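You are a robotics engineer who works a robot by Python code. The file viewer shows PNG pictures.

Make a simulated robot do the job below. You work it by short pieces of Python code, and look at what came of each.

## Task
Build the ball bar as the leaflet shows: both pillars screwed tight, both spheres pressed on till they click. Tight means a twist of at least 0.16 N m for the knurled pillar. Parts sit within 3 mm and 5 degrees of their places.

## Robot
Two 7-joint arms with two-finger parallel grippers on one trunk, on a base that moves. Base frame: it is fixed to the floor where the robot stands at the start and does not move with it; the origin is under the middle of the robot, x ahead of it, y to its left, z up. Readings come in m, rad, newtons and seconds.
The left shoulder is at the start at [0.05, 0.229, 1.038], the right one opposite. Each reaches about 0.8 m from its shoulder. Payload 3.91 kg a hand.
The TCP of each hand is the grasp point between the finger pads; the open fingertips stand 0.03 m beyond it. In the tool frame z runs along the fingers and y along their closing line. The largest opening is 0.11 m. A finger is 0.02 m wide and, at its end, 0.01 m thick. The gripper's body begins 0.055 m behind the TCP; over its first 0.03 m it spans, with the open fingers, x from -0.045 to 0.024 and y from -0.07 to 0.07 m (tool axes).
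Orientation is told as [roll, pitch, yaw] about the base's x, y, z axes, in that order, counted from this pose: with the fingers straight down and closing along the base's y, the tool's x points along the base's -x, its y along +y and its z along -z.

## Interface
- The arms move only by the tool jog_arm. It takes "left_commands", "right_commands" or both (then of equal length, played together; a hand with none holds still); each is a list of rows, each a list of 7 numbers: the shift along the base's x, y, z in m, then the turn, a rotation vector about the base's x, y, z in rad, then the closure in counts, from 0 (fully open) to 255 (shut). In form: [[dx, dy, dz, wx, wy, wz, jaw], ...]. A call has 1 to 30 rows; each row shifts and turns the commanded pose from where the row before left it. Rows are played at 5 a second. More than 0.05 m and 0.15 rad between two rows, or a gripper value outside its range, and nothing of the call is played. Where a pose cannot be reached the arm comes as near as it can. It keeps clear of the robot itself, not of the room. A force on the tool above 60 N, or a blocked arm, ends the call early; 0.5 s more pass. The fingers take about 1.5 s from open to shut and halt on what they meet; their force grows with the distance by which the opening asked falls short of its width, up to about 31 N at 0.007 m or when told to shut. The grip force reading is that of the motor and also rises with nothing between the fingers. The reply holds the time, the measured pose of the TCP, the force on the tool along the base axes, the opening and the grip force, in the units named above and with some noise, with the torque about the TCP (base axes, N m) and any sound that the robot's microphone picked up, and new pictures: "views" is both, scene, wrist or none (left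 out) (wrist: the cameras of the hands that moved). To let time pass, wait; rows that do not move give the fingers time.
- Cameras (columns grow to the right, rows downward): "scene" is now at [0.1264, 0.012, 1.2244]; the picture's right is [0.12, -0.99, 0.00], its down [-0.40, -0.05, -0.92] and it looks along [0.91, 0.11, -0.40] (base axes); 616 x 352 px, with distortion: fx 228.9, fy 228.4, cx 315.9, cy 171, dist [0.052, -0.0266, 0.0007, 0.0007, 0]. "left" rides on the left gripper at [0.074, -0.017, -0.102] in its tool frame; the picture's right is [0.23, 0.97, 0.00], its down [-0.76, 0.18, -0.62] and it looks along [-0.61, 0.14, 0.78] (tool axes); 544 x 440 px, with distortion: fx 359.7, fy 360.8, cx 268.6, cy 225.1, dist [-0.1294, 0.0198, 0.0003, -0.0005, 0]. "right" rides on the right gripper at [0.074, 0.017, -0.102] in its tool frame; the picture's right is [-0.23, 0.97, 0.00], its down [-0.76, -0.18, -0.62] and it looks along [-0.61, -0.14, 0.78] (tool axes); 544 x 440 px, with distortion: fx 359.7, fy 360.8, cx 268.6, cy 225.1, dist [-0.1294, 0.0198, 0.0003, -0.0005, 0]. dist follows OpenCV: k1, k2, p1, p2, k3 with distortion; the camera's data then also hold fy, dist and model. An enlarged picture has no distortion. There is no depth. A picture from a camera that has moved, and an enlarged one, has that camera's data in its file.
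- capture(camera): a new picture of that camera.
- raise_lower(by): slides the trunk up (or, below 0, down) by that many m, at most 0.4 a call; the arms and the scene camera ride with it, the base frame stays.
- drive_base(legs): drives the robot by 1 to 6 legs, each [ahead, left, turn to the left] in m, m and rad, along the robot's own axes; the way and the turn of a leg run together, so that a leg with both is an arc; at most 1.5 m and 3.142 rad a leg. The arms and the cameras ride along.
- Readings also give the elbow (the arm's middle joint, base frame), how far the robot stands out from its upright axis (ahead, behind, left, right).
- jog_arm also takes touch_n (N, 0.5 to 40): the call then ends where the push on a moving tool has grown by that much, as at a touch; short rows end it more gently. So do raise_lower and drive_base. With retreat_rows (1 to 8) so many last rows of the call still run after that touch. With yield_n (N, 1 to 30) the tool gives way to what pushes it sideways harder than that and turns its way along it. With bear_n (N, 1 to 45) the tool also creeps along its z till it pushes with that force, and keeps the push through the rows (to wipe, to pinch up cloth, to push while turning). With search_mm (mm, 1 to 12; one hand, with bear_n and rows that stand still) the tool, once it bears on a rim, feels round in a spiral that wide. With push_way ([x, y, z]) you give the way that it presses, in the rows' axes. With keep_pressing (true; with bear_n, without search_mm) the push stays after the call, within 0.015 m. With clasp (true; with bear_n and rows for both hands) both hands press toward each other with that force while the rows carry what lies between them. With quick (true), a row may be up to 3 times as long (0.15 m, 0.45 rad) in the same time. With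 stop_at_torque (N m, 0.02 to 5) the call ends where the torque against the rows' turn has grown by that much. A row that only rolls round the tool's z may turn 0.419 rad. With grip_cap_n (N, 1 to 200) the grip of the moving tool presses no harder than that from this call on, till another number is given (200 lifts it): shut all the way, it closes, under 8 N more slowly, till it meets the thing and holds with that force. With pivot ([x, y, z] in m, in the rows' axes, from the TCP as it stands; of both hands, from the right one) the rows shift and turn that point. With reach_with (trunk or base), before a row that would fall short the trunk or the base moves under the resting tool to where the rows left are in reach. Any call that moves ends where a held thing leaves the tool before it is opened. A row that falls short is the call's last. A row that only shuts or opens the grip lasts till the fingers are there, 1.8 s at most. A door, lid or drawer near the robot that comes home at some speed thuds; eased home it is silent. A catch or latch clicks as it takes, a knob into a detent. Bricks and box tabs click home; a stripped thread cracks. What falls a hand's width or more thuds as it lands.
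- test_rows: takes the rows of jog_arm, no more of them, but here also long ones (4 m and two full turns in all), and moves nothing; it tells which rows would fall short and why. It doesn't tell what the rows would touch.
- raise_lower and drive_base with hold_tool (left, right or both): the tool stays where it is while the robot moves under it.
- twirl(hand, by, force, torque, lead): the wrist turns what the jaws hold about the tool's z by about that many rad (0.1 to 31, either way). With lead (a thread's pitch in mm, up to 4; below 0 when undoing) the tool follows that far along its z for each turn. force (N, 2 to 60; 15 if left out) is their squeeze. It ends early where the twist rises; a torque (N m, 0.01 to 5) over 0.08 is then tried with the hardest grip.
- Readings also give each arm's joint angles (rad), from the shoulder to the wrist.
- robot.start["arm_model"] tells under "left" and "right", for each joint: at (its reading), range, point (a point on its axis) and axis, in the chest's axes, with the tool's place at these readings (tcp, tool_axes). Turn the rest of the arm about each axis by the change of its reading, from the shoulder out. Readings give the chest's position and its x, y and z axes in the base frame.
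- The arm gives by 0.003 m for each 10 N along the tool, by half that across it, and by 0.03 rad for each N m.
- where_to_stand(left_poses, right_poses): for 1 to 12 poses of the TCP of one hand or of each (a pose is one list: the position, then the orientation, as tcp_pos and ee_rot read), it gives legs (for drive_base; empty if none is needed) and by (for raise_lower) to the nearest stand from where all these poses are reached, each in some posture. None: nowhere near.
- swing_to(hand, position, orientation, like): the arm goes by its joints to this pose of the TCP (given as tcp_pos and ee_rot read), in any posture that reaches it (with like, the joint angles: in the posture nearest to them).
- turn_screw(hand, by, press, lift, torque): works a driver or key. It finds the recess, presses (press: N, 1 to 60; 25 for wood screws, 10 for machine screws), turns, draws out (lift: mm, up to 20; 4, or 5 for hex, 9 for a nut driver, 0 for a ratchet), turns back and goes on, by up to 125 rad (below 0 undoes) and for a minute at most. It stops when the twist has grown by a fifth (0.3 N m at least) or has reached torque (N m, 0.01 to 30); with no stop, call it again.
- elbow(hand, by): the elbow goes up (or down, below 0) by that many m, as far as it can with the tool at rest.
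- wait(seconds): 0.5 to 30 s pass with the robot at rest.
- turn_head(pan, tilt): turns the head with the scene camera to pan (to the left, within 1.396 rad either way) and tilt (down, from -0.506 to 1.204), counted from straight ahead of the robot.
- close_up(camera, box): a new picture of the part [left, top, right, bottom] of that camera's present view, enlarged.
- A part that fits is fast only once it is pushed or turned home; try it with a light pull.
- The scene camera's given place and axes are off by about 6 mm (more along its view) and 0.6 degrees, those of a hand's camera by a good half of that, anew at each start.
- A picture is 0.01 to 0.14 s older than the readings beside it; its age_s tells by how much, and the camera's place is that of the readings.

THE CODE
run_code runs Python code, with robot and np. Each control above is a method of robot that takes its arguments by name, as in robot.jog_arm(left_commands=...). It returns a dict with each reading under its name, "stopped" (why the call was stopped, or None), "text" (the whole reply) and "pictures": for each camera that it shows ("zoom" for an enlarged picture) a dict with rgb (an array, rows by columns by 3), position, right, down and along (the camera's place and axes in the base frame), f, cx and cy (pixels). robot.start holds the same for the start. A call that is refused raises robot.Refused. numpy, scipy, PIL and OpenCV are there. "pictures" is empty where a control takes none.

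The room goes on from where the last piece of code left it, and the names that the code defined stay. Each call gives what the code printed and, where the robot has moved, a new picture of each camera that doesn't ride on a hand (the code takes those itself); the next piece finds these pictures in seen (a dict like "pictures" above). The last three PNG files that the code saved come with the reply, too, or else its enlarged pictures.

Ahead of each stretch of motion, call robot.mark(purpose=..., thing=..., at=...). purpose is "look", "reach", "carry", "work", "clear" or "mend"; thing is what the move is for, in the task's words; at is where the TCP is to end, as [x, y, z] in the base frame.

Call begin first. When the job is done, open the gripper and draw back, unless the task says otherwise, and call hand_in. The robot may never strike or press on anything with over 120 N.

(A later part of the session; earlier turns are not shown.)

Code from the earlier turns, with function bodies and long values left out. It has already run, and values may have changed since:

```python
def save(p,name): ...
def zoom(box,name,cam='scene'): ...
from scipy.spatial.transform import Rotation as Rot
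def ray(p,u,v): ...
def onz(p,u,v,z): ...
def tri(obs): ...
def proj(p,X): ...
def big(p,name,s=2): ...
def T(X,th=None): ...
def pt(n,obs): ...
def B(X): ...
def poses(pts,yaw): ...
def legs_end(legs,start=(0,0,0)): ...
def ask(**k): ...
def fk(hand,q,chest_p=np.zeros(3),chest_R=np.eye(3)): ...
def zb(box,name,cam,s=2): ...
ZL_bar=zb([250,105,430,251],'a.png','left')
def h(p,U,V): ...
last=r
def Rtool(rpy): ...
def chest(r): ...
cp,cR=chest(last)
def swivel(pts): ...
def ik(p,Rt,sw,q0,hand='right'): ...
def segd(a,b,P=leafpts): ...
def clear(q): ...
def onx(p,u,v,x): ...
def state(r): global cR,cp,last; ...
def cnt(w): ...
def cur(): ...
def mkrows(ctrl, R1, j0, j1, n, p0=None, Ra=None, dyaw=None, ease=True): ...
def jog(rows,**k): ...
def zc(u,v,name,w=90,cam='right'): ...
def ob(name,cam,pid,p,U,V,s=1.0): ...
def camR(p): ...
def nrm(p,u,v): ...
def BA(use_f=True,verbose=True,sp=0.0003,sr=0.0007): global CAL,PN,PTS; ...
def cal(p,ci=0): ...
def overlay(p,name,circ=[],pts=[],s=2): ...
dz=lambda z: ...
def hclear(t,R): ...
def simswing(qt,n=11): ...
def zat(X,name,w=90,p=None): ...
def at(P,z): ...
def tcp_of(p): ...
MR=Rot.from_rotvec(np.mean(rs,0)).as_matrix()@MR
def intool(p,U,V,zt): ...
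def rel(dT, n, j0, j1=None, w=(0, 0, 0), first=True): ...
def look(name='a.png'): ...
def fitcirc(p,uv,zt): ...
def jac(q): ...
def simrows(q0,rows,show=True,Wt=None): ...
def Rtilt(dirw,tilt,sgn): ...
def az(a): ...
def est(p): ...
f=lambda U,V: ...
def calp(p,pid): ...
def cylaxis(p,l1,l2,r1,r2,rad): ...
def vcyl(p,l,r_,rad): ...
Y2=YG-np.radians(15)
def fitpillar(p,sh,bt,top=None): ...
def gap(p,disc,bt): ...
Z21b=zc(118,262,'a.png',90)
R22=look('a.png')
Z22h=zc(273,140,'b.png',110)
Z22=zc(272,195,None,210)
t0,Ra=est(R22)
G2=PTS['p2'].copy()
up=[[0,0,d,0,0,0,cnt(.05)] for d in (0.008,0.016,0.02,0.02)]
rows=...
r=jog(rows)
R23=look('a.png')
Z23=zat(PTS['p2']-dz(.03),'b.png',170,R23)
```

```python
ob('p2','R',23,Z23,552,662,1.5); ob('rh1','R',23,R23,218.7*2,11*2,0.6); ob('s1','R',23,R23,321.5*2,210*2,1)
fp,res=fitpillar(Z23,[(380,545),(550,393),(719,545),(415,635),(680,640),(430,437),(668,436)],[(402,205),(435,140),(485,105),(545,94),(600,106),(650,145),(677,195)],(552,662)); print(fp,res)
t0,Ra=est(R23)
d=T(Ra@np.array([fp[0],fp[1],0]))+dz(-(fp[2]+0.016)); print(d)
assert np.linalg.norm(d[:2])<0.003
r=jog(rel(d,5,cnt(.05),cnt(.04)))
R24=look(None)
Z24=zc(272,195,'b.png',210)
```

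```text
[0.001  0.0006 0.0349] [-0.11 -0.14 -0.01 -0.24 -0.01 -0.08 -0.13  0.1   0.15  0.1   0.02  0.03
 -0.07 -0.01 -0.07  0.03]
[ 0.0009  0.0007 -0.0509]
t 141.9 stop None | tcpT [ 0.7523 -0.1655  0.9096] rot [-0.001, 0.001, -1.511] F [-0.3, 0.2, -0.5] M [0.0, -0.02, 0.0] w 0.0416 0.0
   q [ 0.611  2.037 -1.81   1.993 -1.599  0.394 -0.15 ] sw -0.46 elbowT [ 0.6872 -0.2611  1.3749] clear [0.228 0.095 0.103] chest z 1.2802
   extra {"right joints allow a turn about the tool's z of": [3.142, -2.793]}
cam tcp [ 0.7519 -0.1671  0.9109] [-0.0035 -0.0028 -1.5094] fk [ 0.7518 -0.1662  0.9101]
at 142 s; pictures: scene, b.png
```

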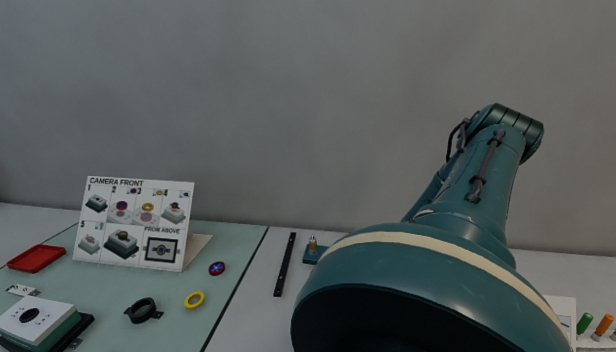

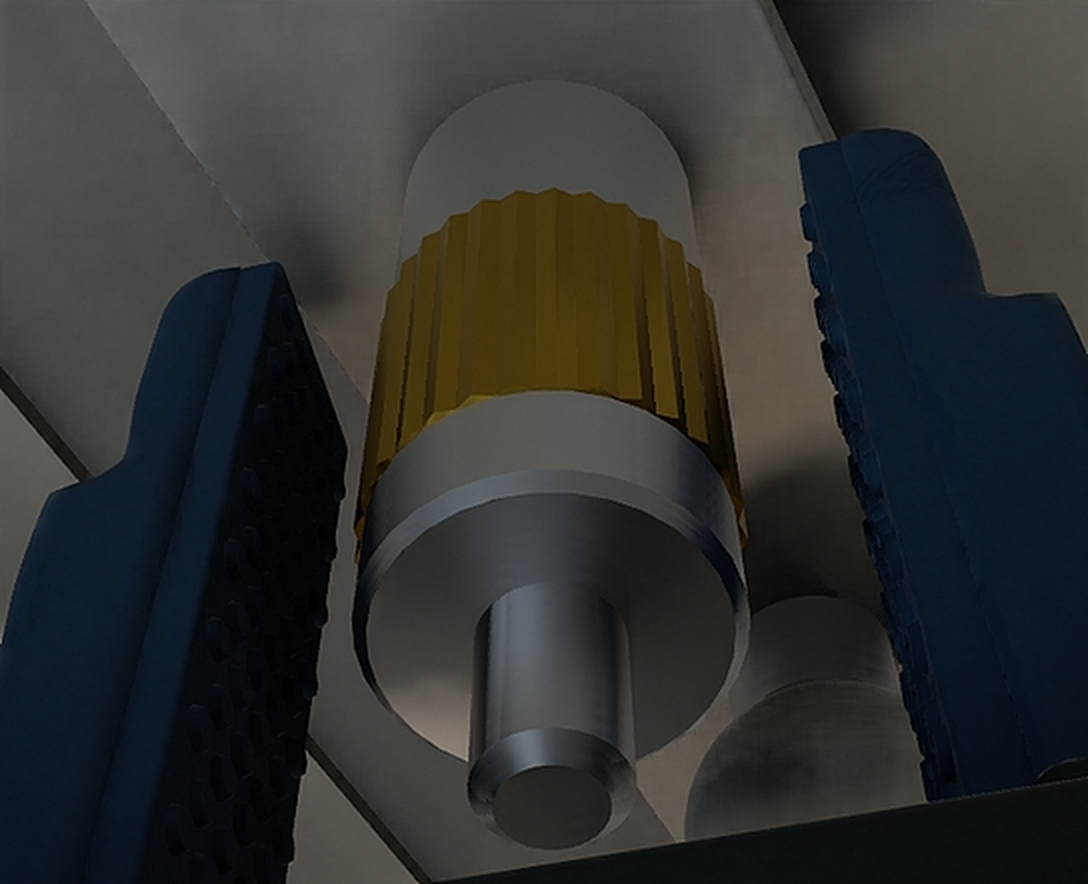

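```python
fp,res=fitpillar(Z24,[(367,630),(550,492),(735,625),(393,712),(703,718),(420,540),(675,536)],[(407,190),(445,122),(495,90),(548,80),(600,88),(652,122),(686,172)],(552,806)); print(fp,res)
t0,Ra=est(R24); d=Ra@np.array([fp[0],fp[1],0]); assert np.linalg.norm(d)<0.003
r=jog([list(map(float,d))+[0,0,0,cnt(.036)]]+[[0,0,0,0,0,0,255]]*2)
assert 0.023<r['right_gripper_width']<0.029
t0=t0+d; H2=PTS['h2'].copy()
up=[[0,0,d_,0,0,0,255] for d_ in (0.003,0.005,0.006,0.007)]
rows=up+mkrows([t0+B([0.0,0.0,.05]),t0+B([.09,0.0,.05]),at(H2,0.965),at(H2,0.958)],Rtool([0,0,Y2]),255,255,17,p0=t0+dz(.021),Ra=Ra)
o=simrows(last['right_joint angles'],rows+[[0,0,-.04,0,0,0,255]],False)
print(np.min([clear(x) for x in o],0),o[-1],clear(o[-1]),robot.test_rows(right_commands=rows)['text'])
robot.mark(purpose='carry',thing='second pillar',at=[float(v) for v in at(H2,0.921)])
r=jog(rows)
R25=look('a.png')
Z25=zc(272,195,'b.png',210)
Z25h=zat(H2,'c.png',110,R25)
```

```text
[ 0.0013 -0.0007 -0.0164] [-0.1  -0.04 -0.18  0.07  0.01 -0.33 -0.52 -0.05 -0.04  0.07  0.14  0.2
  0.03  0.18  0.32 -0.  ]
t 142.8 stop None | tcpT [ 0.7536 -0.1637  0.9102] rot [-0.001, 0.001, -1.509] F [-1.0, 0.2, 0.5] M [0.0, 0.0, -0.01] w 0.0256 30.7
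   q [ 0.609  2.033 -1.805  1.997 -1.607  0.398 -0.138] sw -0.46 elbowT [ 0.6901 -0.2647  1.3755] clear [0.227 0.094 0.103] chest z 1.2802
   extra {'left_mean force': [0.14, -0.34, -0.04], 'right_mean force': [0.01, 0.29, -0.14], "right joints allow a turn about the tool's z of": [3.142, -2.793]}
[0.179 0.095 0.101] [ 0.9441  1.7914 -1.9289  1.1273 -0.8726  0.8164 -1.0505] [0.179 0.183 0.29 ] every row is in reach
t 147.3 stop None | tcpT [ 0.9418 -0.1975  0.9585] rot [0.007, -0.003, -1.502] F [0.4, -1.1, -0.6] M [-0.01, 0.01, -0.02] w 0.0256 31.5
   q [ 0.881  1.885 -1.766  1.21  -0.969  0.89  -0.988] sw -0.72 elbowT [ 0.7058 -0.2542  1.3261] clear [0.196 0.199 0.29 ] chest z 1.2805
   extra {"right joints allow a turn about the tool's z of": [4.887, -2.094]}
cam tcp [ 0.9422 -0.1984  0.9587] [ 0.0073 -0.0021 -1.5033] fk [ 0.9406 -0.1975  0.9575]
at 147 s; pictures: scene, a.png, b.png, c.png
```

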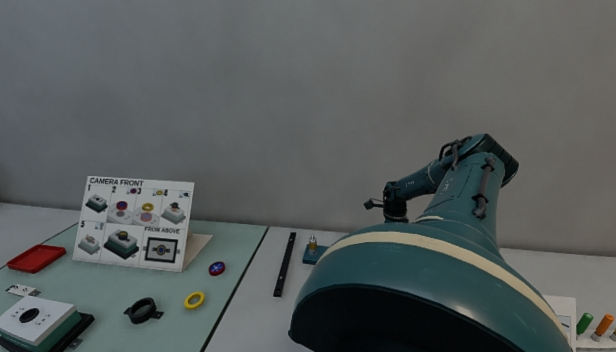

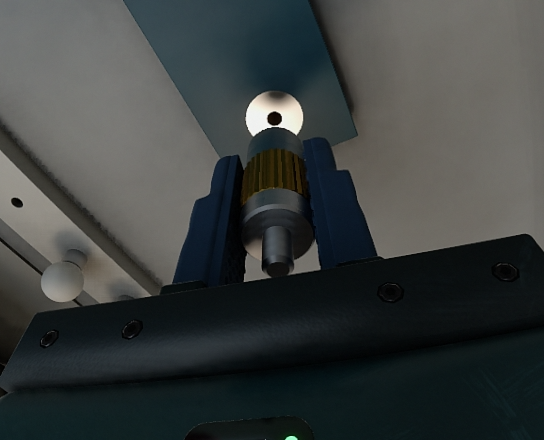

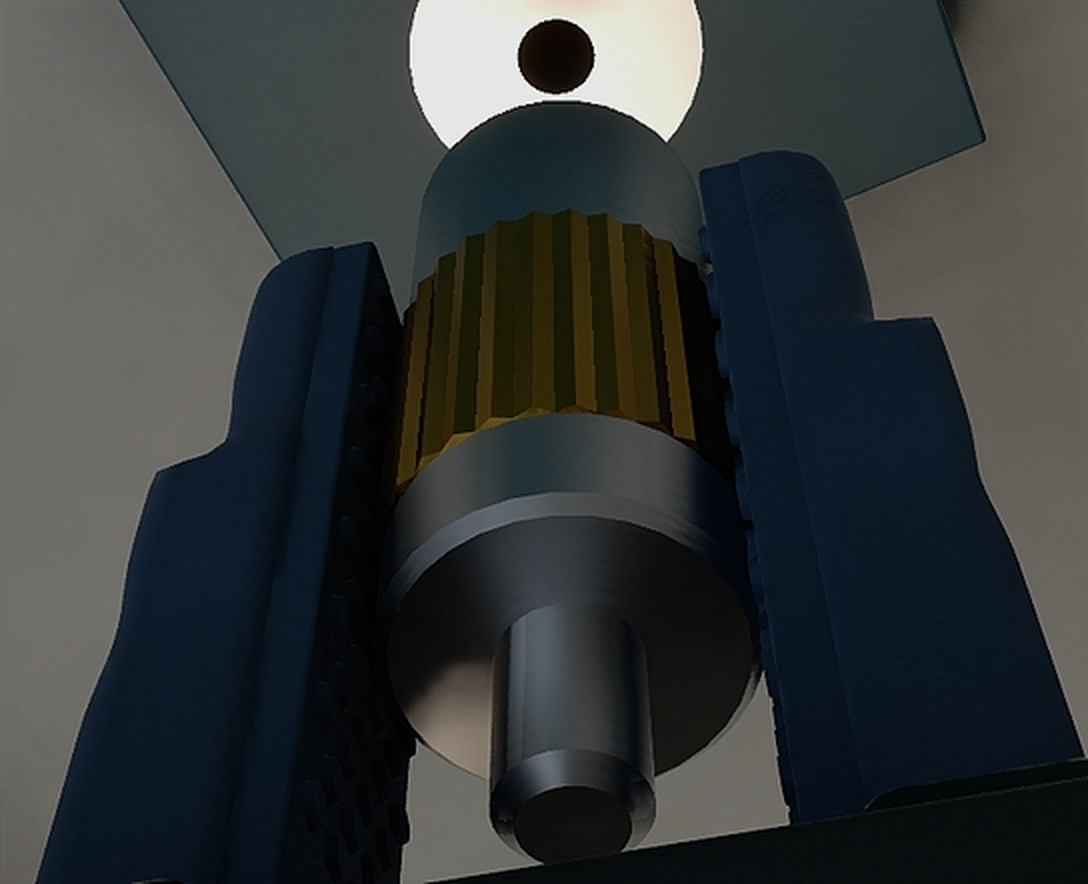

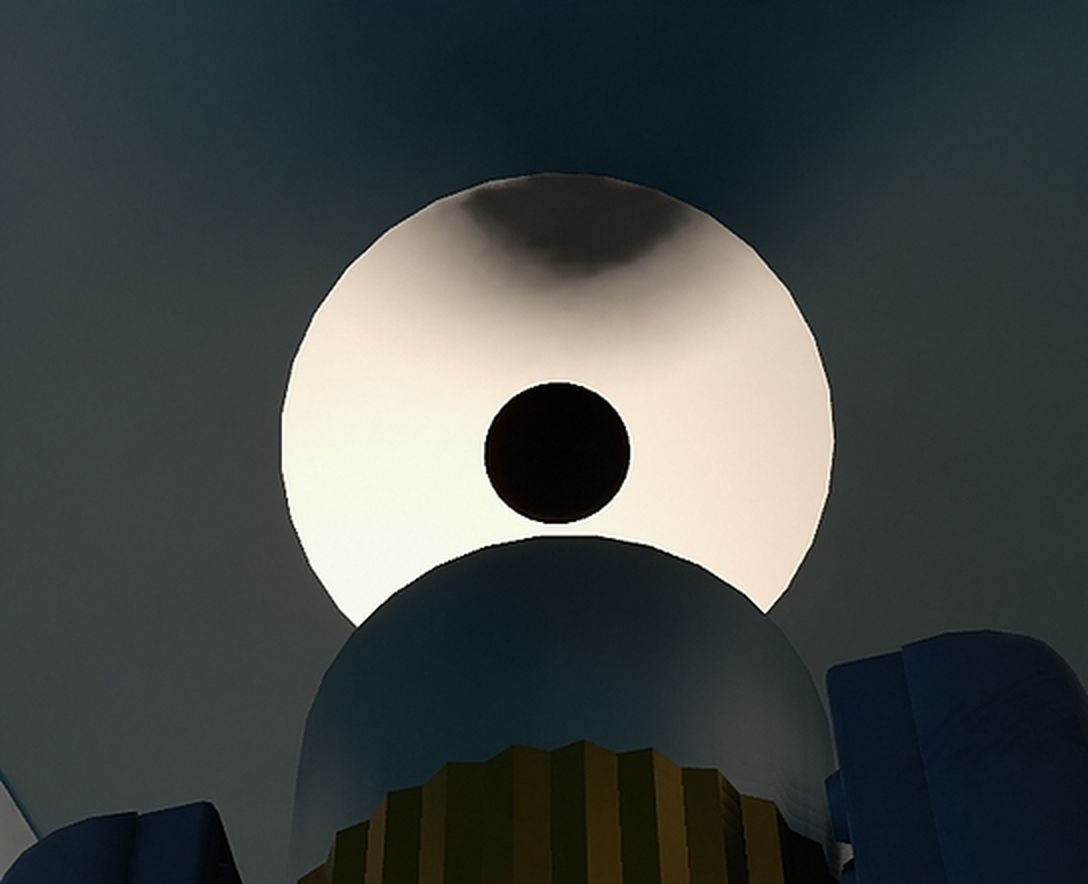

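```python
ob('h2','R',25,Z25h,557.5,452.5,2); ob('s1','R',25,R25,62.5*2,282*2,1.5)
fp,res=fitpillar(Z25,[(388,652),(568,515),(753,648),(415,737),(724,733),(440,562),(693,557)],[(423,208),(447,150),(505,110),(560,100),(612,108),(667,141),(695,188)],(573,827)); print(fp,res)
disc=[(281,440),(558,172),(834,440),(358,626),(766,613),(390,227),(750,246)]
t0,Ra=est(R25); zt=t0[2]-0.872; c=fitcirc(Z25h,disc,zt)[0]; print(zt,c)
Rg=Rtool([0,0,Y2])
d=Ra@np.array([c[0],c[1],zt])-Rg@np.array([fp[0],fp[1],fp[2]+0.072])+dz(0.004); w=Rot.from_matrix(Rg@Ra.T).as_rotvec(); w[2]=0; print(T(d),w)
assert np.linalg.norm(d[:2])<0.003
r=jog(rel(T(d),4,255,w=w))
R26=look(None)
Z26h=zc(273,140,'a.png',110)
```

```text
[-0.0006  0.0001 -0.0164] [-0.18 -0.02 -0.11  0.18  0.05 -0.3  -0.44 -0.22  0.16  0.12  0.06  0.09
  0.14 -0.04  0.33  0.05]
0.08659698387186443 [-0.0011 -0.0001  0.016 ]
[ 0.0002 -0.0009 -0.027 ] [0.002  0.0073 0.    ]
t 148.4 stop None | tcpT [ 0.9422 -0.1985  0.9321] rot [-0.005, 0.004, -1.501] F [0.1, -1.0, -1.5] M [0.0, 0.0, 0.01] w 0.0256 31.2
   q [ 0.899  1.822 -1.859  1.152 -0.887  0.84  -1.044] sw -0.65 elbowT [ 0.7184 -0.2477  1.314 ] clear [0.186 0.19  0.291] chest z 1.2805
   extra {"right joints allow a turn about the tool's z of": [4.189, -1.92]}
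cam tcp [ 0.9402 -0.1993  0.9309] [-0.0036  0.0025 -1.5005] fk [ 0.9403 -0.1982  0.931 ]
at 148 s; pictures: scene, a.png
```

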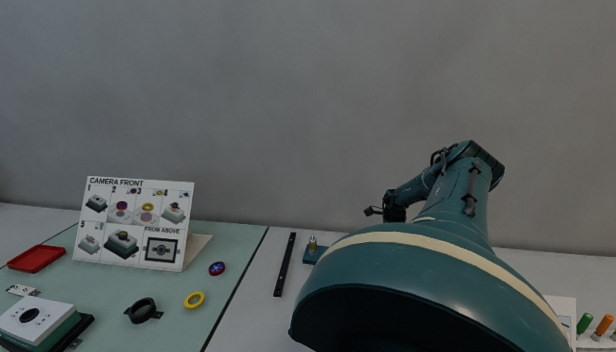

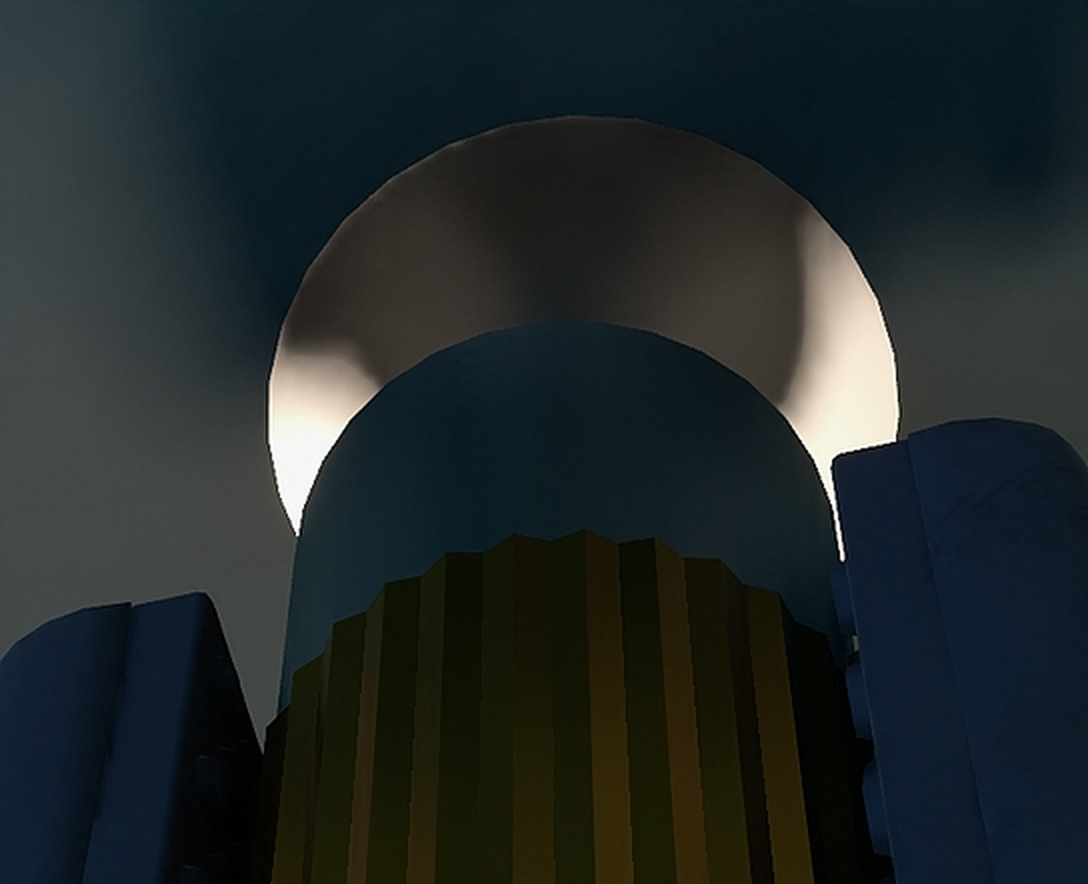

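```python
disc=[(268,412),(298,535),(306,272),(386,182),(582,115),(812,205),(876,296),(900,405)]
c=fitcirc(Z26h,disc,0.0595)[0]; t_,R_=est(R26); d=T(R_@np.array([c[0]-fp[0],c[1]-fp[1],0])); print(c,d)
assert np.linalg.norm(d)<0.0025
rows=[list(map(float,B([d[0],d[1],-0.001])))+[0,0,0,255]]+[[0,0,-0.0015,0,0,0,255]]*9
r=jog(rows,touch_n=4)
R27=look(None)
Z27h=zc(273,140,'a.png',110)
```

```text
[-0.0004  0.0012  0.016 ] [ 0.0011 -0.0001 -0.    ]
t 150.6 stop stopped in row 8 (right hand): the force on the tool changed by as much as was asked; the commanded pose now lies on the row's line, as far along as the tool got | tcpT [ 0.9418 -0.1987  0.9213] rot [-0.005, 0.002, -1.501] F [-0.8, -0.3, 0.3] M [0.01, -0.05, 0.01] w 0.0256 30.7
   q [ 0.901  1.792 -1.892  1.124 -0.853  0.82  -1.065] sw -0.62 elbowT [ 0.717  -0.2391  1.3075] clear [0.181 0.186 0.292] chest z 1.2805
   extra {"right joints allow a turn about the tool's z of": [4.189, -1.92], 'stopped in row 8 (right hand)': "the force on the tool changed by as much as was asked; the commanded pose now lies on the row's line, as far along as the tool got"}
cam tcp [ 0.9416 -0.1994  0.9216] [-0.0035  0.0019 -1.5009] fk [ 0.9414 -0.1976  0.9211]
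at 151 s; pictures: scene, a.png
```

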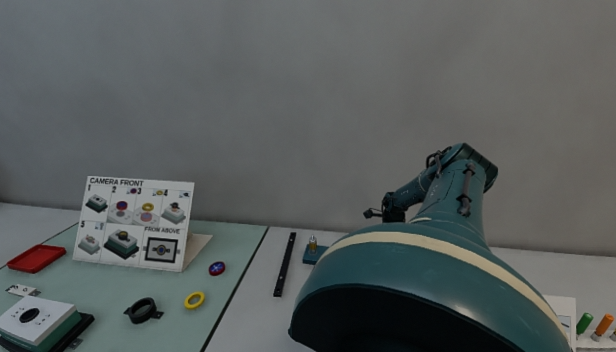

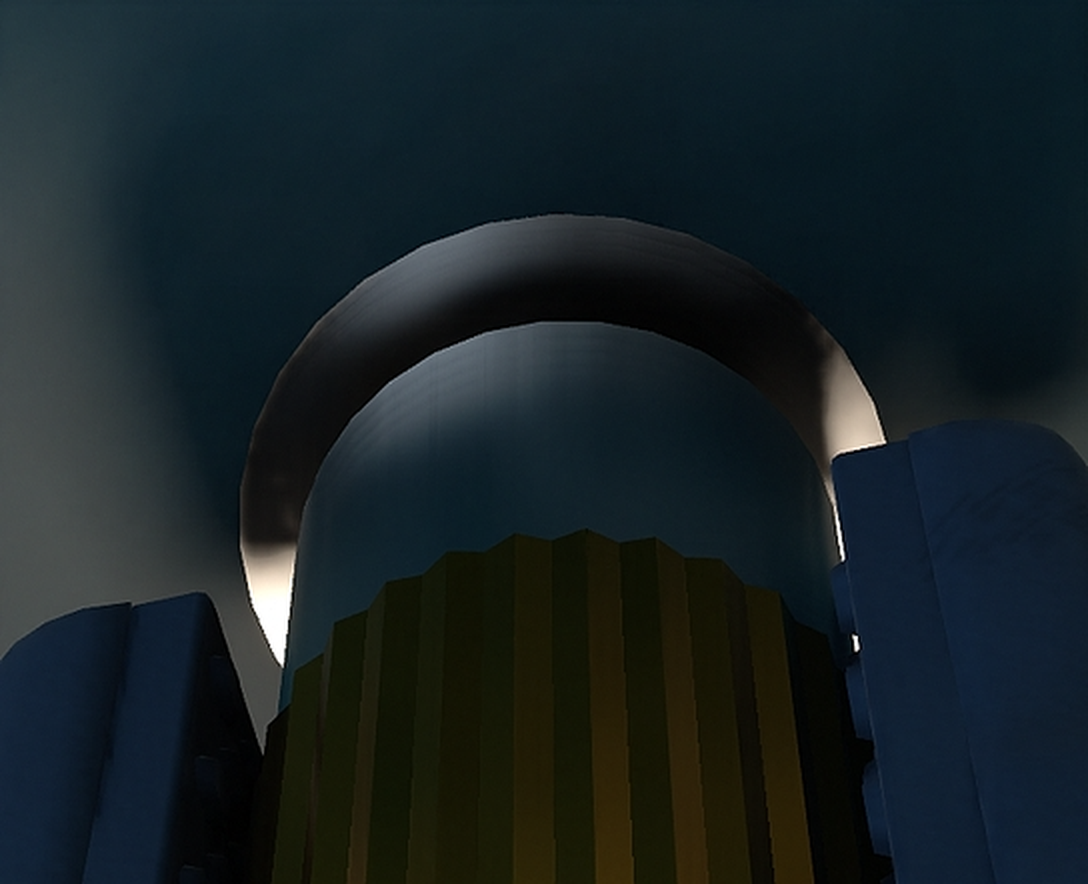

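```python
robot.mark(purpose='work',thing='second pillar, screwed into the base',at=[float(v) for v in at(H2,0.916)])
r=robot.twirl(hand='right',by=31,force=15,torque=0.25,lead=1.25); state(r)
R28=look('a.png')
Z28h=zc(273,140,'b.png',110)
Z28=zc(272,195,'c.png',210)
```

```text
t 207.9 stop the twist at the wrist rose to the torque asked for | tcpT [ 0.9418 -0.1985  0.9187] rot [0.0, -0.007, 2.951] F [-0.4, -0.5, -0.1] M [0.04, -0.01, 0.0] w 0.041 0.1
   q [-0.119  1.782 -1.244  1.115 -0.312  0.7    0.497] sw -0.21 elbowT [ 0.7362 -0.1881  1.3267] clear [0.192 0.205 0.292] chest z 1.2805
   extra {'left_mean force': [0.08, 0.23, 0.18], 'right_mean force': [-0.01, 0.19, 0.51], 'fingers rolled': 24.749, 'strokes': 10}
cam tcp [ 0.9415 -0.1984  0.9181] [-0.0007 -0.0052  2.9502] fk [ 0.9409 -0.1985  0.9175]
at 208 s; pictures: scene, a.png, b.png, c.png
```

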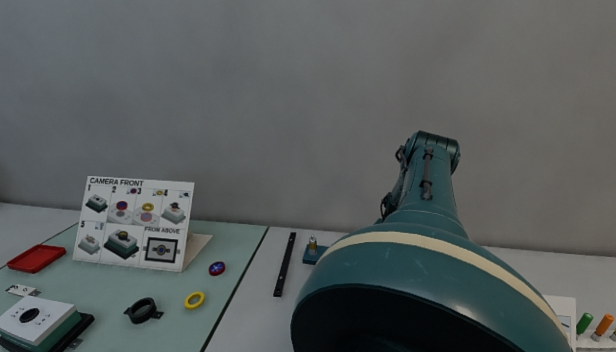

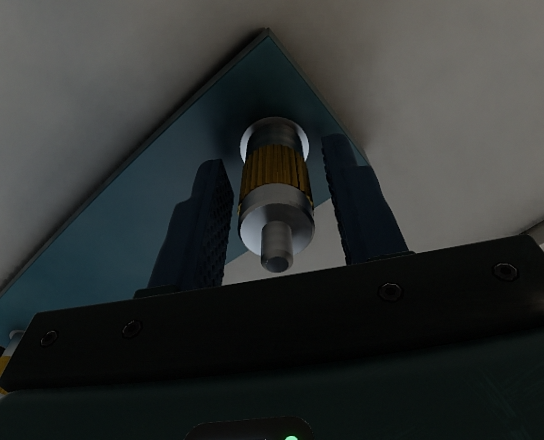

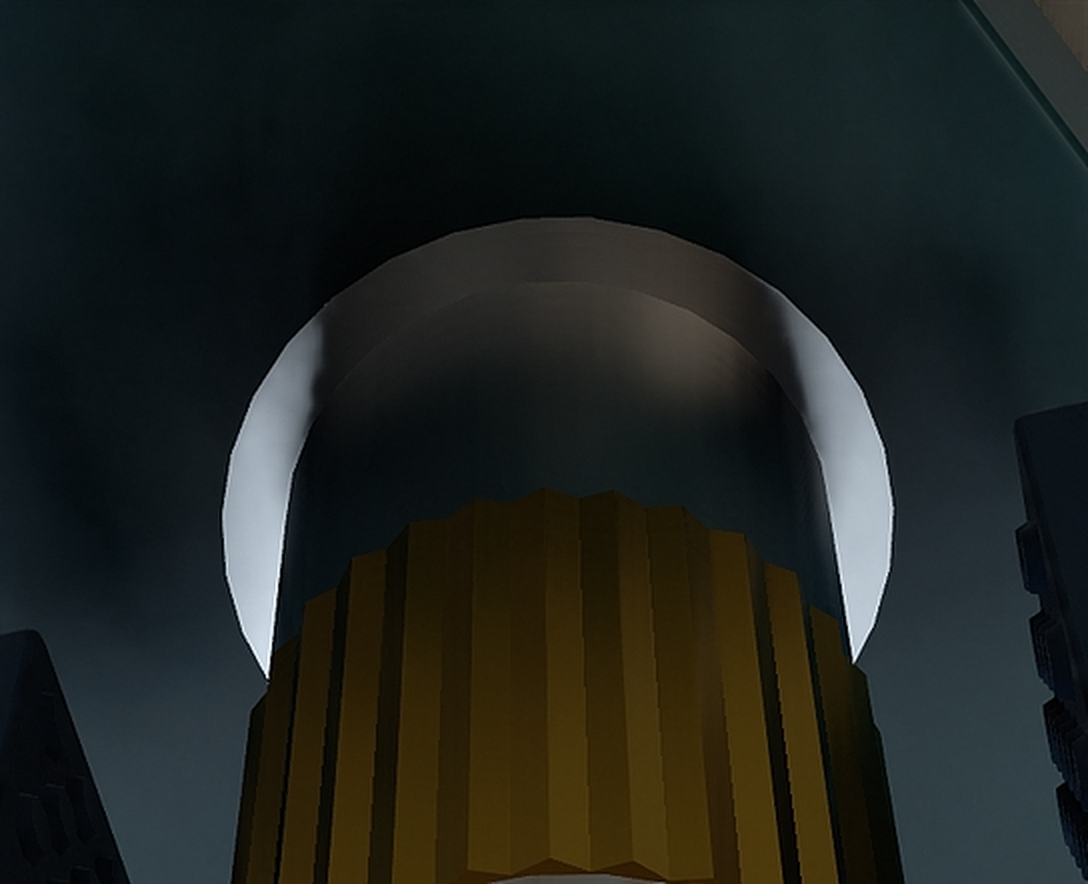

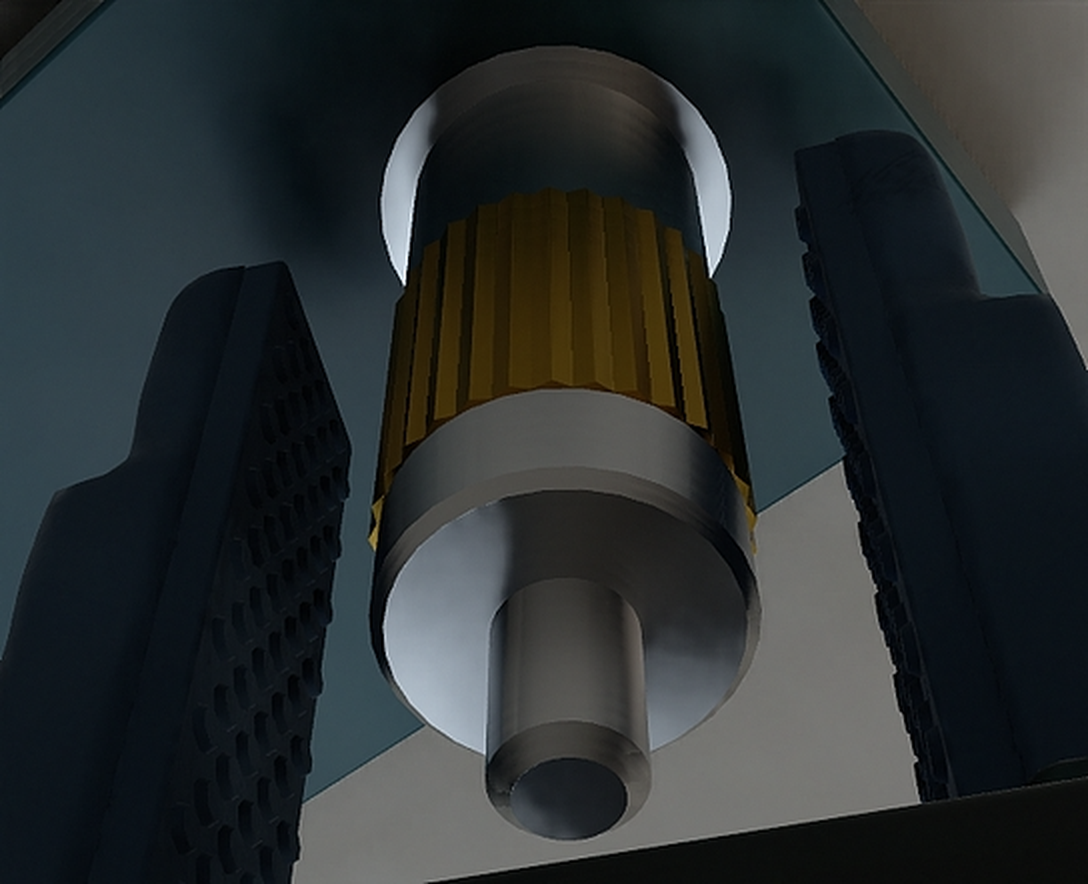

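```python
print(gap(Z28h,[(223,520),(268,680),(258,385),(345,288),(560,217),(783,292),(862,390),(894,510),(853,662)],[(291,480),(332,393),(415,319),(560,281),(690,310),(775,375),(822,462)]))
ob('pin2','R',28,Z28,569,798,3)
BA(verbose=False,sp=0.0005,sr=0.001)
for n in ('h1','h2','barA','barB','studA','studB','s1','s2','bc1','bc3'): print(n,T(PTS[n]))
print(np.linalg.norm(PTS['barA']-PTS['barB']),np.linalg.norm(PTS['h1']-PTS['h2']))
print('pins',T(onz(cal(Z22),286,403.5,0.947)),T(onz(cal(Z28),569/2,798/2,0.947)))
BC=(PTS['barA']+PTS['barB']+PTS['studA']+PTS['studB'])/4; bd=PTS['barB']-PTS['barA']; YB=np.arctan2(bd[1],bd[0])+np.pi; print(T(BC),YB)
t0,Ra=est(R28)
up=[[0,0,d,0,0,0,cnt(.05)] for d in (0.008,0.016,0.02,0.022)]
rows=mkrows([t0+dz(0.10),B([.92,0.0,1.01]),B([.922,.10,1.0])],Rtool([0,0,YB]),cnt(.05),cnt(.05),14,p0=t0+dz(.066),Ra=Ra)
o=simrows(last['right_joint angles'],up+rows)
q1=o[3]
for z,sw in ((1.0,-1.1),):
    qt,e=ik(at(BC,z),Rtool([0,0,YB]),sw,np.array([1.4,1.2,-2.,1,-1.2,1.2,1.]));print(qt,e)
    for a in np.linspace(0,1,6): print(T(fk('right',q1+(qt-q1)*a,cp,cR)[0]))
```

```text
(array([ 0.0004, -0.0001,  0.0456,  0.    ]), np.float64(0.12184533290495944))
h1 [0.9554 0.0602 0.872 ]
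h2 [ 0.9421 -0.2001  0.871 ]
barA [0.7945 0.1429 0.8611]
barB [1.0533 0.1572 0.8622]
studA [0.8344 0.1451 0.8691]
studB [1.0141 0.1549 0.8687]
s1 [ 0.7516 -0.2255  0.892 ]
s2 [ 0.7513 -0.2852  0.8923]
bc1 [0.9175 0.092  0.8717]
bc3 [0.9964 0.0877 0.8719]
0.2592480627850699 0.2606441231404537
pins [0.9556 0.0596 0.947 ] [ 0.9415 -0.1983  0.947 ]
[0.9241 0.1501 0.8653] 3.5252874683963364
[ 0.9409 -0.1985  0.9255] [-0.11  1.81 -1.25  1.13 -0.3   0.7   0.49] sw -0.20 ez 1.333 [0.197 0.209 0.292] 0.246 err 0.0000
[ 0.9409 -0.1985  0.9415] [-0.1   1.85 -1.27  1.16 -0.28  0.72  0.48] sw -0.19 ez 1.347 [0.205 0.218 0.292] 0.239 err 0.0000
[ 0.9409 -0.1985  0.9615] [-0.09  1.9  -1.29  1.2  -0.26  0.73  0.48] sw -0.18 ez 1.363 [0.214 0.229 0.292] 0.232 err 0.0000
[ 0.9409 -0.1985  0.9835] [-0.08  1.96 -1.3   1.23 -0.25  0.76  0.47] sw -0.17 ez 1.380 [0.223 0.241 0.292] 0.226 err 0.0000
[ 0.9408 -0.1974  0.9877] [-0.07  1.97 -1.3   1.24 -0.25  0.76  0.45] sw -0.18 ez 1.383 [0.224 0.243 0.291] 0.226 err 0.0000
[ 0.9403 -0.1929  0.9924] [-0.07  1.98 -1.29  1.25 -0.27  0.76  0.44] sw -0.19 ez 1.387 [0.226 0.245 0.291] 0.226 err 0.0000
[ 0.9393 -0.1834  0.9971] [-0.08  2.   -1.26  1.27 -0.29  0.76  0.43] sw -0.20 ez 1.392 [0.228 0.248 0.29 ] 0.226 err 0.0000
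[ 0.9378 -0.1678  1.0013] [-0.1   2.02 -1.21  1.3  -0.32  0.76  0.44] sw -0.22 ez 1.397 [0.23  0.251 0.288] 0.225 err 0.0000
[ 0.9356 -0.146   1.0046] [-0.14  2.04 -1.14  1.33 -0.36  0.75  0.47] sw -0.25 ez 1.401 [0.232 0.253 0.286] 0.225 err 0.0000
[ 0.9331 -0.1185  1.0068] [-0.2   2.05 -1.04  1.36 -0.41  0.75  0.5 ] sw -0.28 ez 1.404 [0.233 0.254 0.283] 0.225 err 0.0000
[ 0.9303 -0.0867  1.0078] [-0.27  2.06 -0.92  1.38 -0.46  0.75  0.55] sw -0.31 ez 1.405 [0.233 0.255 0.281] 0.225 err 0.0000
[ 0.9276 -0.0526  1.0078] [-0.36  2.07 -0.79  1.38 -0.5   0.76  0.6 ] sw -0.34 ez 1.404 [0.232 0.254 0.278] 0.225 err 0.0000
[ 0.9252 -0.0183  1.007 ] [-0.46  2.08 -0.64  1.37 -0.54  0.77  0.64] sw -0.37 ez 1.400 [0.231 0.252 0.275] 0.226 err 0.0000
[0.9233 0.0143 1.0055] [-0.57  2.1  -0.5   1.34 -0.57  0.79  0.67] sw -0.40 ez 1.395 [0.228 0.25  0.275] 0.227 err 0.0000
[0.922  0.0433 1.0038] [-0.67  2.11 -0.38  1.3  -0.57  0.81  0.68] sw -0.41 ez 1.389 [0.225 0.248 0.278] 0.229 err 0.0000
[0.9213 0.0676 1.002 ] [-0.77  2.13 -0.28  1.26 -0.57  0.83  0.67] sw -0.41 ez 1.383 [0.223 0.245 0.284] 0.231 err 0.0000
[0.9211 0.0866 1.0004] [-0.84  2.15 -0.2   1.22 -0.56  0.84  0.66] sw -0.41 ez 1.378 [0.22  0.244 0.29 ] 0.235 err 0.0000
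[0.9212 0.1    0.9991] [-0.89  2.17 -0.15  1.19 -0.55  0.86  0.65] sw -0.41 ez 1.373 [0.218 0.242 0.295] 0.239 err 0.0000
[ 1.773   1.2002 -2.2512  1.0282 -1.2364  1.1963  0.9208] 1.9787947929811156e-10
[ 0.9409 -0.1985  0.9835]
[ 0.9075 -0.1772  0.9286]
[ 0.8818 -0.114   0.8859]
[ 0.8737 -0.0257  0.8762]
[0.8884 0.0684 0.9116]
[0.9241 0.1501 1.    ]
at 208 s; pictures: none, as the robot has not moved
```

```python
qq=np.array(last['right_joint angles'])
for sw in (-0.4,-0.6,-0.8,-0.9,-1.0):
    qq,e=ik(t0,Ra,sw,qq); print(sw,np.round(qq,2),fk('right',qq,cp,cR)[2][3][2],clear(qq))
qq,e=ik(t0,Ra,-0.92,qq); zel=fk('right',qq,cp,cR)[2][3][2]
robot.mark(purpose='clear',thing='second pillar',at=[float(v) for v in t0+dz(.066)])
r=robot.elbow(hand='right',by=float(zel-fk('right',np.array(last['right_joint angles']),cp,cR)[2][3][2])); state(r)
rows=mkrows([t0+dz(0.11),B([.92,0.0,1.02]),at(BC,1.03),at(BC,0.975)],Rtool([0,0,YB]),cnt(.05),cnt(.07),17,p0=t0+dz(.066),Ra=Ra)
o=simrows(last['right_joint angles'],up+rows+[[0,0,-.031,0,0,0,0]]*3)
print(robot.test_rows(right_commands=up+rows+[[0,0,-.031,0,0,0,0]]*3)['text'])
```

```text
-0.4 [ 0.36  1.77 -1.55  1.11 -0.57  0.75  0.63] 1.318319197325672 [0.188 0.198 0.293]
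-0.6 [ 0.88  1.78 -1.89  1.11 -0.82  0.82  0.75] 1.3052594216944997 [0.18  0.186 0.293]
-0.8 [ 1.29  1.83 -2.12  1.11 -1.05  0.9   0.83] 1.2877089052249473 [0.168 0.17  0.293]
-0.9 [ 1.45  1.85 -2.19  1.11 -1.15  0.95  0.86] 1.2774620398406982 [0.16  0.161 0.293]
-1.0 [ 1.59  1.89 -2.24  1.11 -1.25  1.    0.89] 1.2663674805789475 [0.151 0.151 0.293]
t 210.6 stop None | tcpT [ 0.9417 -0.1989  0.9186] rot [0.0, -0.007, 2.951] F [-0.6, -0.6, 0.1] M [0.01, -0.01, 0.0] w 0.041 0.1
   q [ 1.396  1.85  -2.159  1.121 -1.127  0.935  0.86 ] sw -0.87 elbowT [ 0.7063 -0.268   1.2807] clear [0.163 0.164 0.292] chest z 1.2798
[ 0.9414 -0.1978  0.9268] [ 1.38  1.87 -2.12  1.14 -1.15  0.96  0.87] sw -0.90 ez 1.283 [0.165 0.166 0.292] 0.246 err 0.0000
[ 0.9414 -0.1978  0.9428] [ 1.36  1.9  -2.04  1.17 -1.2   1.01  0.89] sw -0.96 ez 1.288 [0.169 0.169 0.292] 0.239 err 0.0000
[ 0.9414 -0.1978  0.9628] [ 1.34  1.94 -1.95  1.2  -1.24  1.06  0.92] sw -1.02 ez 1.294 [0.174 0.174 0.292] 0.232 err 0.0000
[ 0.9414 -0.1978  0.9848] [ 1.32  1.97 -1.86  1.23 -1.28  1.12  0.93] sw -1.08 ez 1.300 [0.179 0.179 0.292] 0.226 err 0.0000
[ 0.9412 -0.1965  0.9905] [ 1.31  1.98 -1.83  1.24 -1.29  1.14  0.92] sw -1.09 ez 1.302 [0.18  0.181 0.292] 0.225 err 0.0000
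[ 0.9407 -0.1911  0.9968] [ 1.31  1.98 -1.81  1.26 -1.3   1.16  0.92] sw -1.11 ez 1.303 [0.181 0.183 0.291] 0.225 err 0.0000
[ 0.9396 -0.18    1.0029] [ 1.3   1.98 -1.77  1.28 -1.32  1.18  0.92] sw -1.14 ez 1.304 [0.182 0.185 0.29 ] 0.224 err 0.0000
[ 0.9379 -0.1623  1.0085] [ 1.29  1.97 -1.73  1.31 -1.34  1.2   0.94] sw -1.16 ez 1.305 [0.182 0.187 0.288] 0.223 err 0.0000
[ 0.9359 -0.1377  1.0131] [ 1.28  1.94 -1.69  1.35 -1.37  1.22  0.97] sw -1.19 ez 1.304 [0.181 0.188 0.286] 0.222 err 0.0000
[ 0.9335 -0.1071  1.0166] [ 1.28  1.9  -1.66  1.37 -1.4   1.24  1.01] sw -1.23 ez 1.301 [0.179 0.189 0.284] 0.221 err 0.0000
[ 0.931  -0.0717  1.0189] [ 1.28  1.84 -1.62  1.38 -1.43  1.27  1.05] sw -1.27 ez 1.297 [0.175 0.188 0.281] 0.221 err 0.0000
[ 0.9288 -0.0338  1.0199] [ 1.29  1.76 -1.59  1.38 -1.46  1.29  1.09] sw -1.30 ez 1.290 [0.17  0.186 0.279] 0.221 err 0.0000
[0.9268 0.0046 1.0197] [ 1.3   1.67 -1.56  1.35 -1.48  1.32  1.11] sw -1.34 ez 1.283 [0.164 0.184 0.278] 0.221 err 0.0000
[0.9254 0.041  1.0181] [ 1.31  1.58 -1.55  1.31 -1.5   1.34  1.12] sw -1.37 ez 1.276 [0.159 0.182 0.281] 0.222 err 0.0000
[0.9244 0.0736 1.0152] [ 1.32  1.5  -1.54  1.25 -1.52  1.35  1.11] sw -1.40 ez 1.269 [0.155 0.179 0.288] 0.225 err 0.0000
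[0.9238 0.1008 1.0108] [ 1.32  1.42 -1.54  1.19 -1.53  1.36  1.09] sw -1.41 ez 1.264 [0.151 0.177 0.297] 0.232 err 0.0000
[0.9236 0.1218 1.005 ] [ 1.32  1.35 -1.54  1.13 -1.53  1.35  1.06] sw -1.42 ez 1.259 [0.147 0.173 0.306] 0.239 err 0.0000
[0.9236 0.1365 0.9981] [ 1.31  1.3  -1.54  1.08 -1.53  1.35  1.03] sw -1.42 ez 1.254 [0.144 0.17  0.313] 0.246 err 0.0000
[0.9237 0.1454 0.9904] [ 1.3   1.26 -1.54  1.04 -1.52  1.33  1.  ] sw -1.41 ez 1.250 [0.141 0.166 0.317] 0.252 err 0.0000
[0.9238 0.1496 0.9826] [ 1.29  1.24 -1.55  1.01 -1.52  1.32  0.97] sw -1.40 ez 1.247 [0.139 0.164 0.319] 0.257 err 0.0000
[0.9238 0.1507 0.9754] [ 1.28  1.23 -1.55  1.   -1.51  1.3   0.94] sw -1.39 ez 1.245 [0.137 0.161 0.32 ] 0.26 err 0.0000
[0.9238 0.1507 0.9444] [ 1.21  1.19 -1.56  0.94 -1.49  1.23  0.92] sw -1.33 ez 1.233 [0.128 0.151 0.32 ] 0.269 err 0.0000
[0.9238 0.1507 0.9134] [ 1.15  1.14 -1.57  0.87 -1.45  1.17  0.88] sw -1.29 ez 1.219 [0.118 0.138 0.32 ] 0.281 err 0.0000
[0.9238 0.1507 0.8824] [ 1.08  1.07 -1.57  0.76 -1.42  1.11  0.83] sw -1.25 ez 1.203 [0.104 0.122 0.323] 0.294 err 0.0000
every row is in reach
at 211 s; pictures: scene
```

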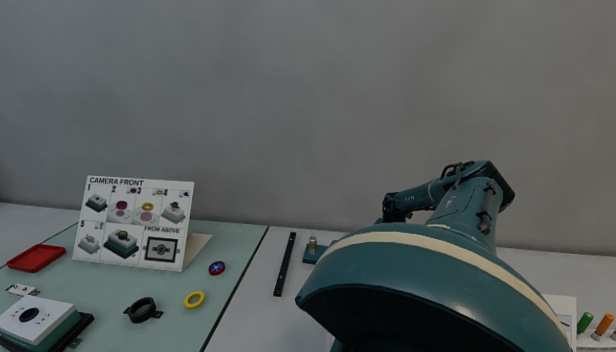

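```python
r=jog(up)
robot.mark(purpose='reach',thing='bar',at=[float(v) for v in at(BC,0.883)])
r=jog(rows)
R29=look('a.png')
Z29=zat((PTS['barA']+PTS['studA'])/2,'b.png',100,R29)
Z29e=zc(272,110,'c.png',270)
```

```text
t 211.9 stop None | tcpT [ 0.9427 -0.1986  0.9843] rot [0.002, -0.005, 2.951] F [-0.8, 0.8, -0.1] M [-0.04, -0.04, 0.0] w 0.0499 0.1
   q [ 1.34   1.976 -1.873  1.234 -1.292  1.127  0.937] sw -1.09 elbowT [ 0.6857 -0.2944  1.2978] clear [0.177 0.178 0.293] chest z 1.2804
   extra {"right joints allow a turn about the tool's z of": [2.094, -3.84]}
t 215.8 stop None | tcpT [0.9255 0.1511 0.9745] rot [0.004, -0.004, -2.758] F [-1.2, 0.4, -0.6] M [-0.01, 0.0, -0.04] w 0.0706 0.1
   q [ 1.3    1.223 -1.595  0.991 -1.492  1.292  0.939] sw -1.36 elbowT [ 0.752  -0.0795  1.2482] clear [0.139 0.164 0.321] chest z 1.2803
   extra {"right joints allow a turn about the tool's z of": [1.92, -3.84]}
cam tcp [0.9246 0.149  0.9742] [ 0.0022 -0.0042 -2.7555] fk [0.9244 0.1506 0.974 ]
at 216 s; pictures: scene, a.png, b.png, c.png
```

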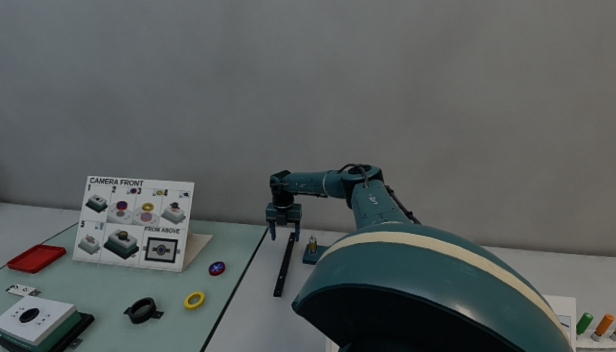

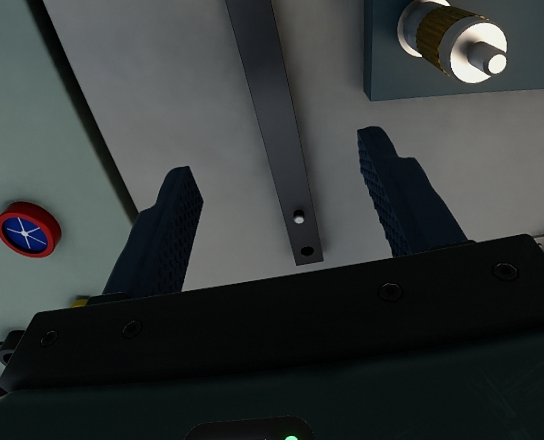

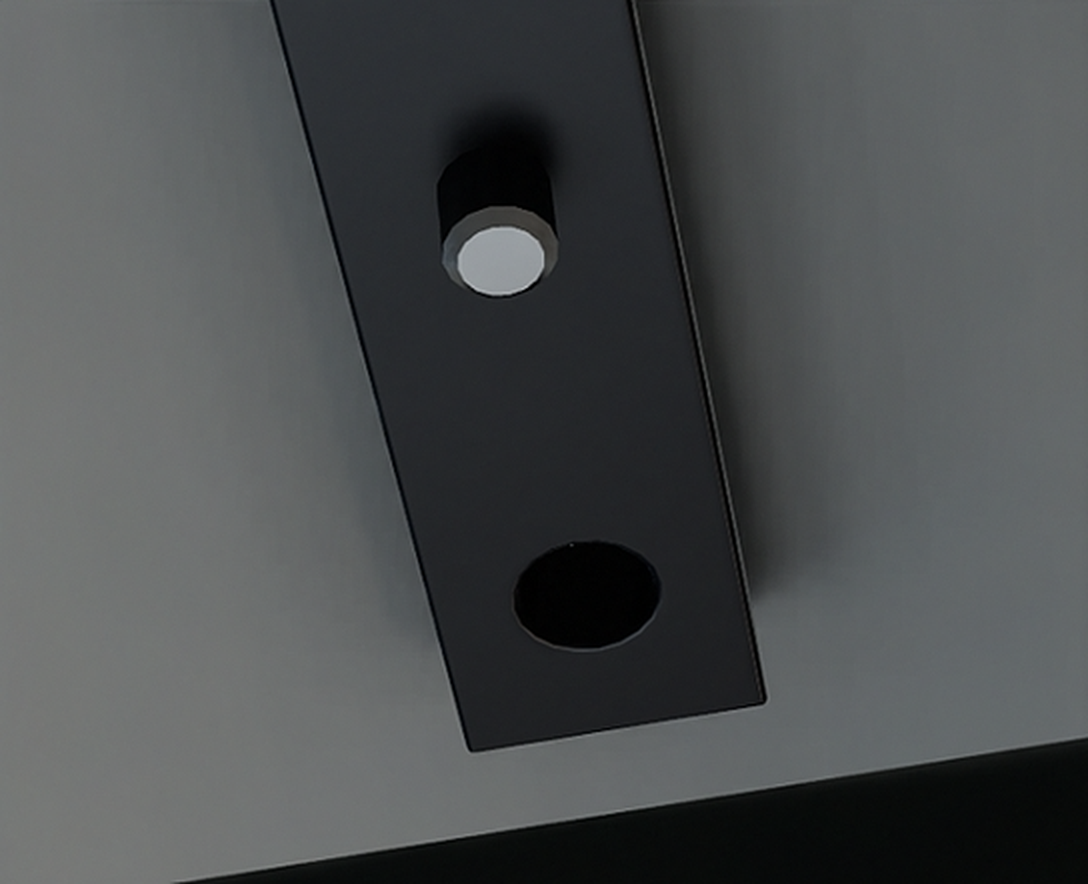

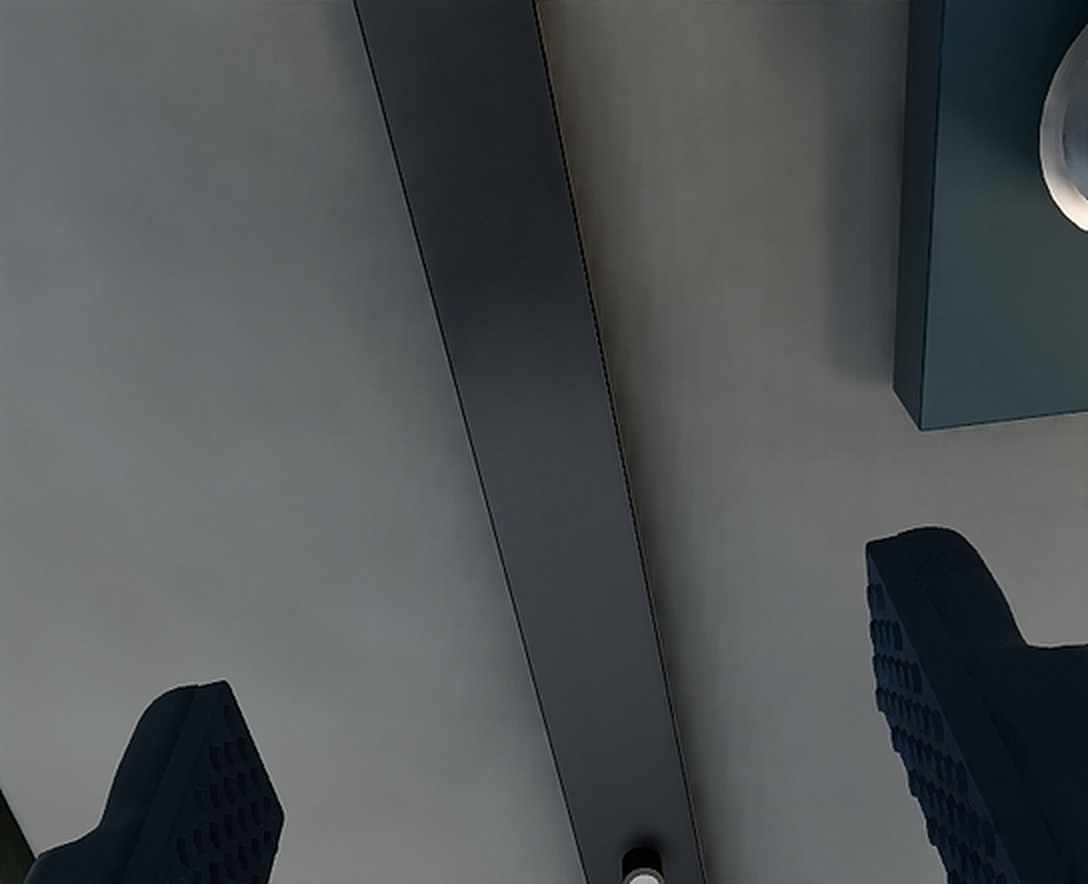

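```python
Z29p=zc(480,52,None,110)
ob('barA','R',29,Z29,587,596,2); ob('studA','R',29,Z29,501,261,2); ob('bc1','R',29,Z29e,921,431,1.5); ob('bc1b','R',29,Z29e,893,389,1.5)
ob('pin1','R',29,R29,497.3*2,64*2,1.0)
DIST=[('studA','studB',0.18,0.0002),('barA','barB',0.26,0.0002),('h1','h2',0.26,0.0002)]
BA(verbose=False,sp=0.0005,sr=0.001); print(MR@CAL[0,:3],CAL[0,3:],PN[('R',29)])
for n in ('h1','pin1','h2','barA','barB','studA','studB','bc1','bc1b'): print(n,T(PTS[n]))
c=calp(Z29e,29); zb_=PTS['barA'][2]
e=[onz(c,U/2,V/2,zb_) for U,V in [(355,2),(537,2),(586,880),(707,880)]]
m1,m2=(e[0]+e[1])/2,(e[2]+e[3])/2; print(T(m1),T(m2),np.arctan2(*(m1-m2)[1::-1])+np.pi)
BC=(PTS['barA']+PTS['barB']+PTS['studA']+PTS['studB'])/4; bd=PTS['barB']-PTS['barA']; YB=np.arctan2(bd[1],bd[0])+np.pi; print(T(BC),YB)
def tcp_ba(p,pid):
    pn=PN[('R',pid)]; Rm=camR(p); p2=dict(p); p2['position']=np.array(p['position'])+Rm@pn[:3]
    p2['right'],p2['down'],p2['along']=(Rm@Rot.from_rotvec(pn[3:]).as_matrix()).T; return tcp_of(p2)
t0,Ra=tcp_ba(R29,29)
d=T(at(BC,0.8835)-t0); w=Rot.from_matrix(Rtool([0,0,YB])@Ra.T).as_rotvec(); print(d,w)
```

```text
[ 0.0008 -0.0016 -0.0039] [ 0.0001 -0.0068  0.0002] [-0.0002  0.0002  0.0002 -0.0002 -0.0002  0.0001]
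h1 [0.9555 0.06   0.8719]
pin1 [0.9564 0.061  0.9486]
h2 [ 0.9419 -0.1997  0.8715]
barA [0.7945 0.1428 0.8612]
barB [1.054  0.1576 0.8616]
studA [0.8344 0.145  0.8691]
studB [1.0141 0.1548 0.8687]
bc1 [0.9175 0.0918 0.8715]
bc1b [0.9176 0.0919 0.852 ]
[0.984  0.153  0.8612] [0.8295 0.1446 0.8612] 3.524712267942979
[0.9242 0.1501 0.8651] 3.5270352527213413
[-0.0001  0.0008 -0.0907] [ 0.0035 -0.0032 -0.0004]
at 216 s; pictures: 251_zoom.png
```

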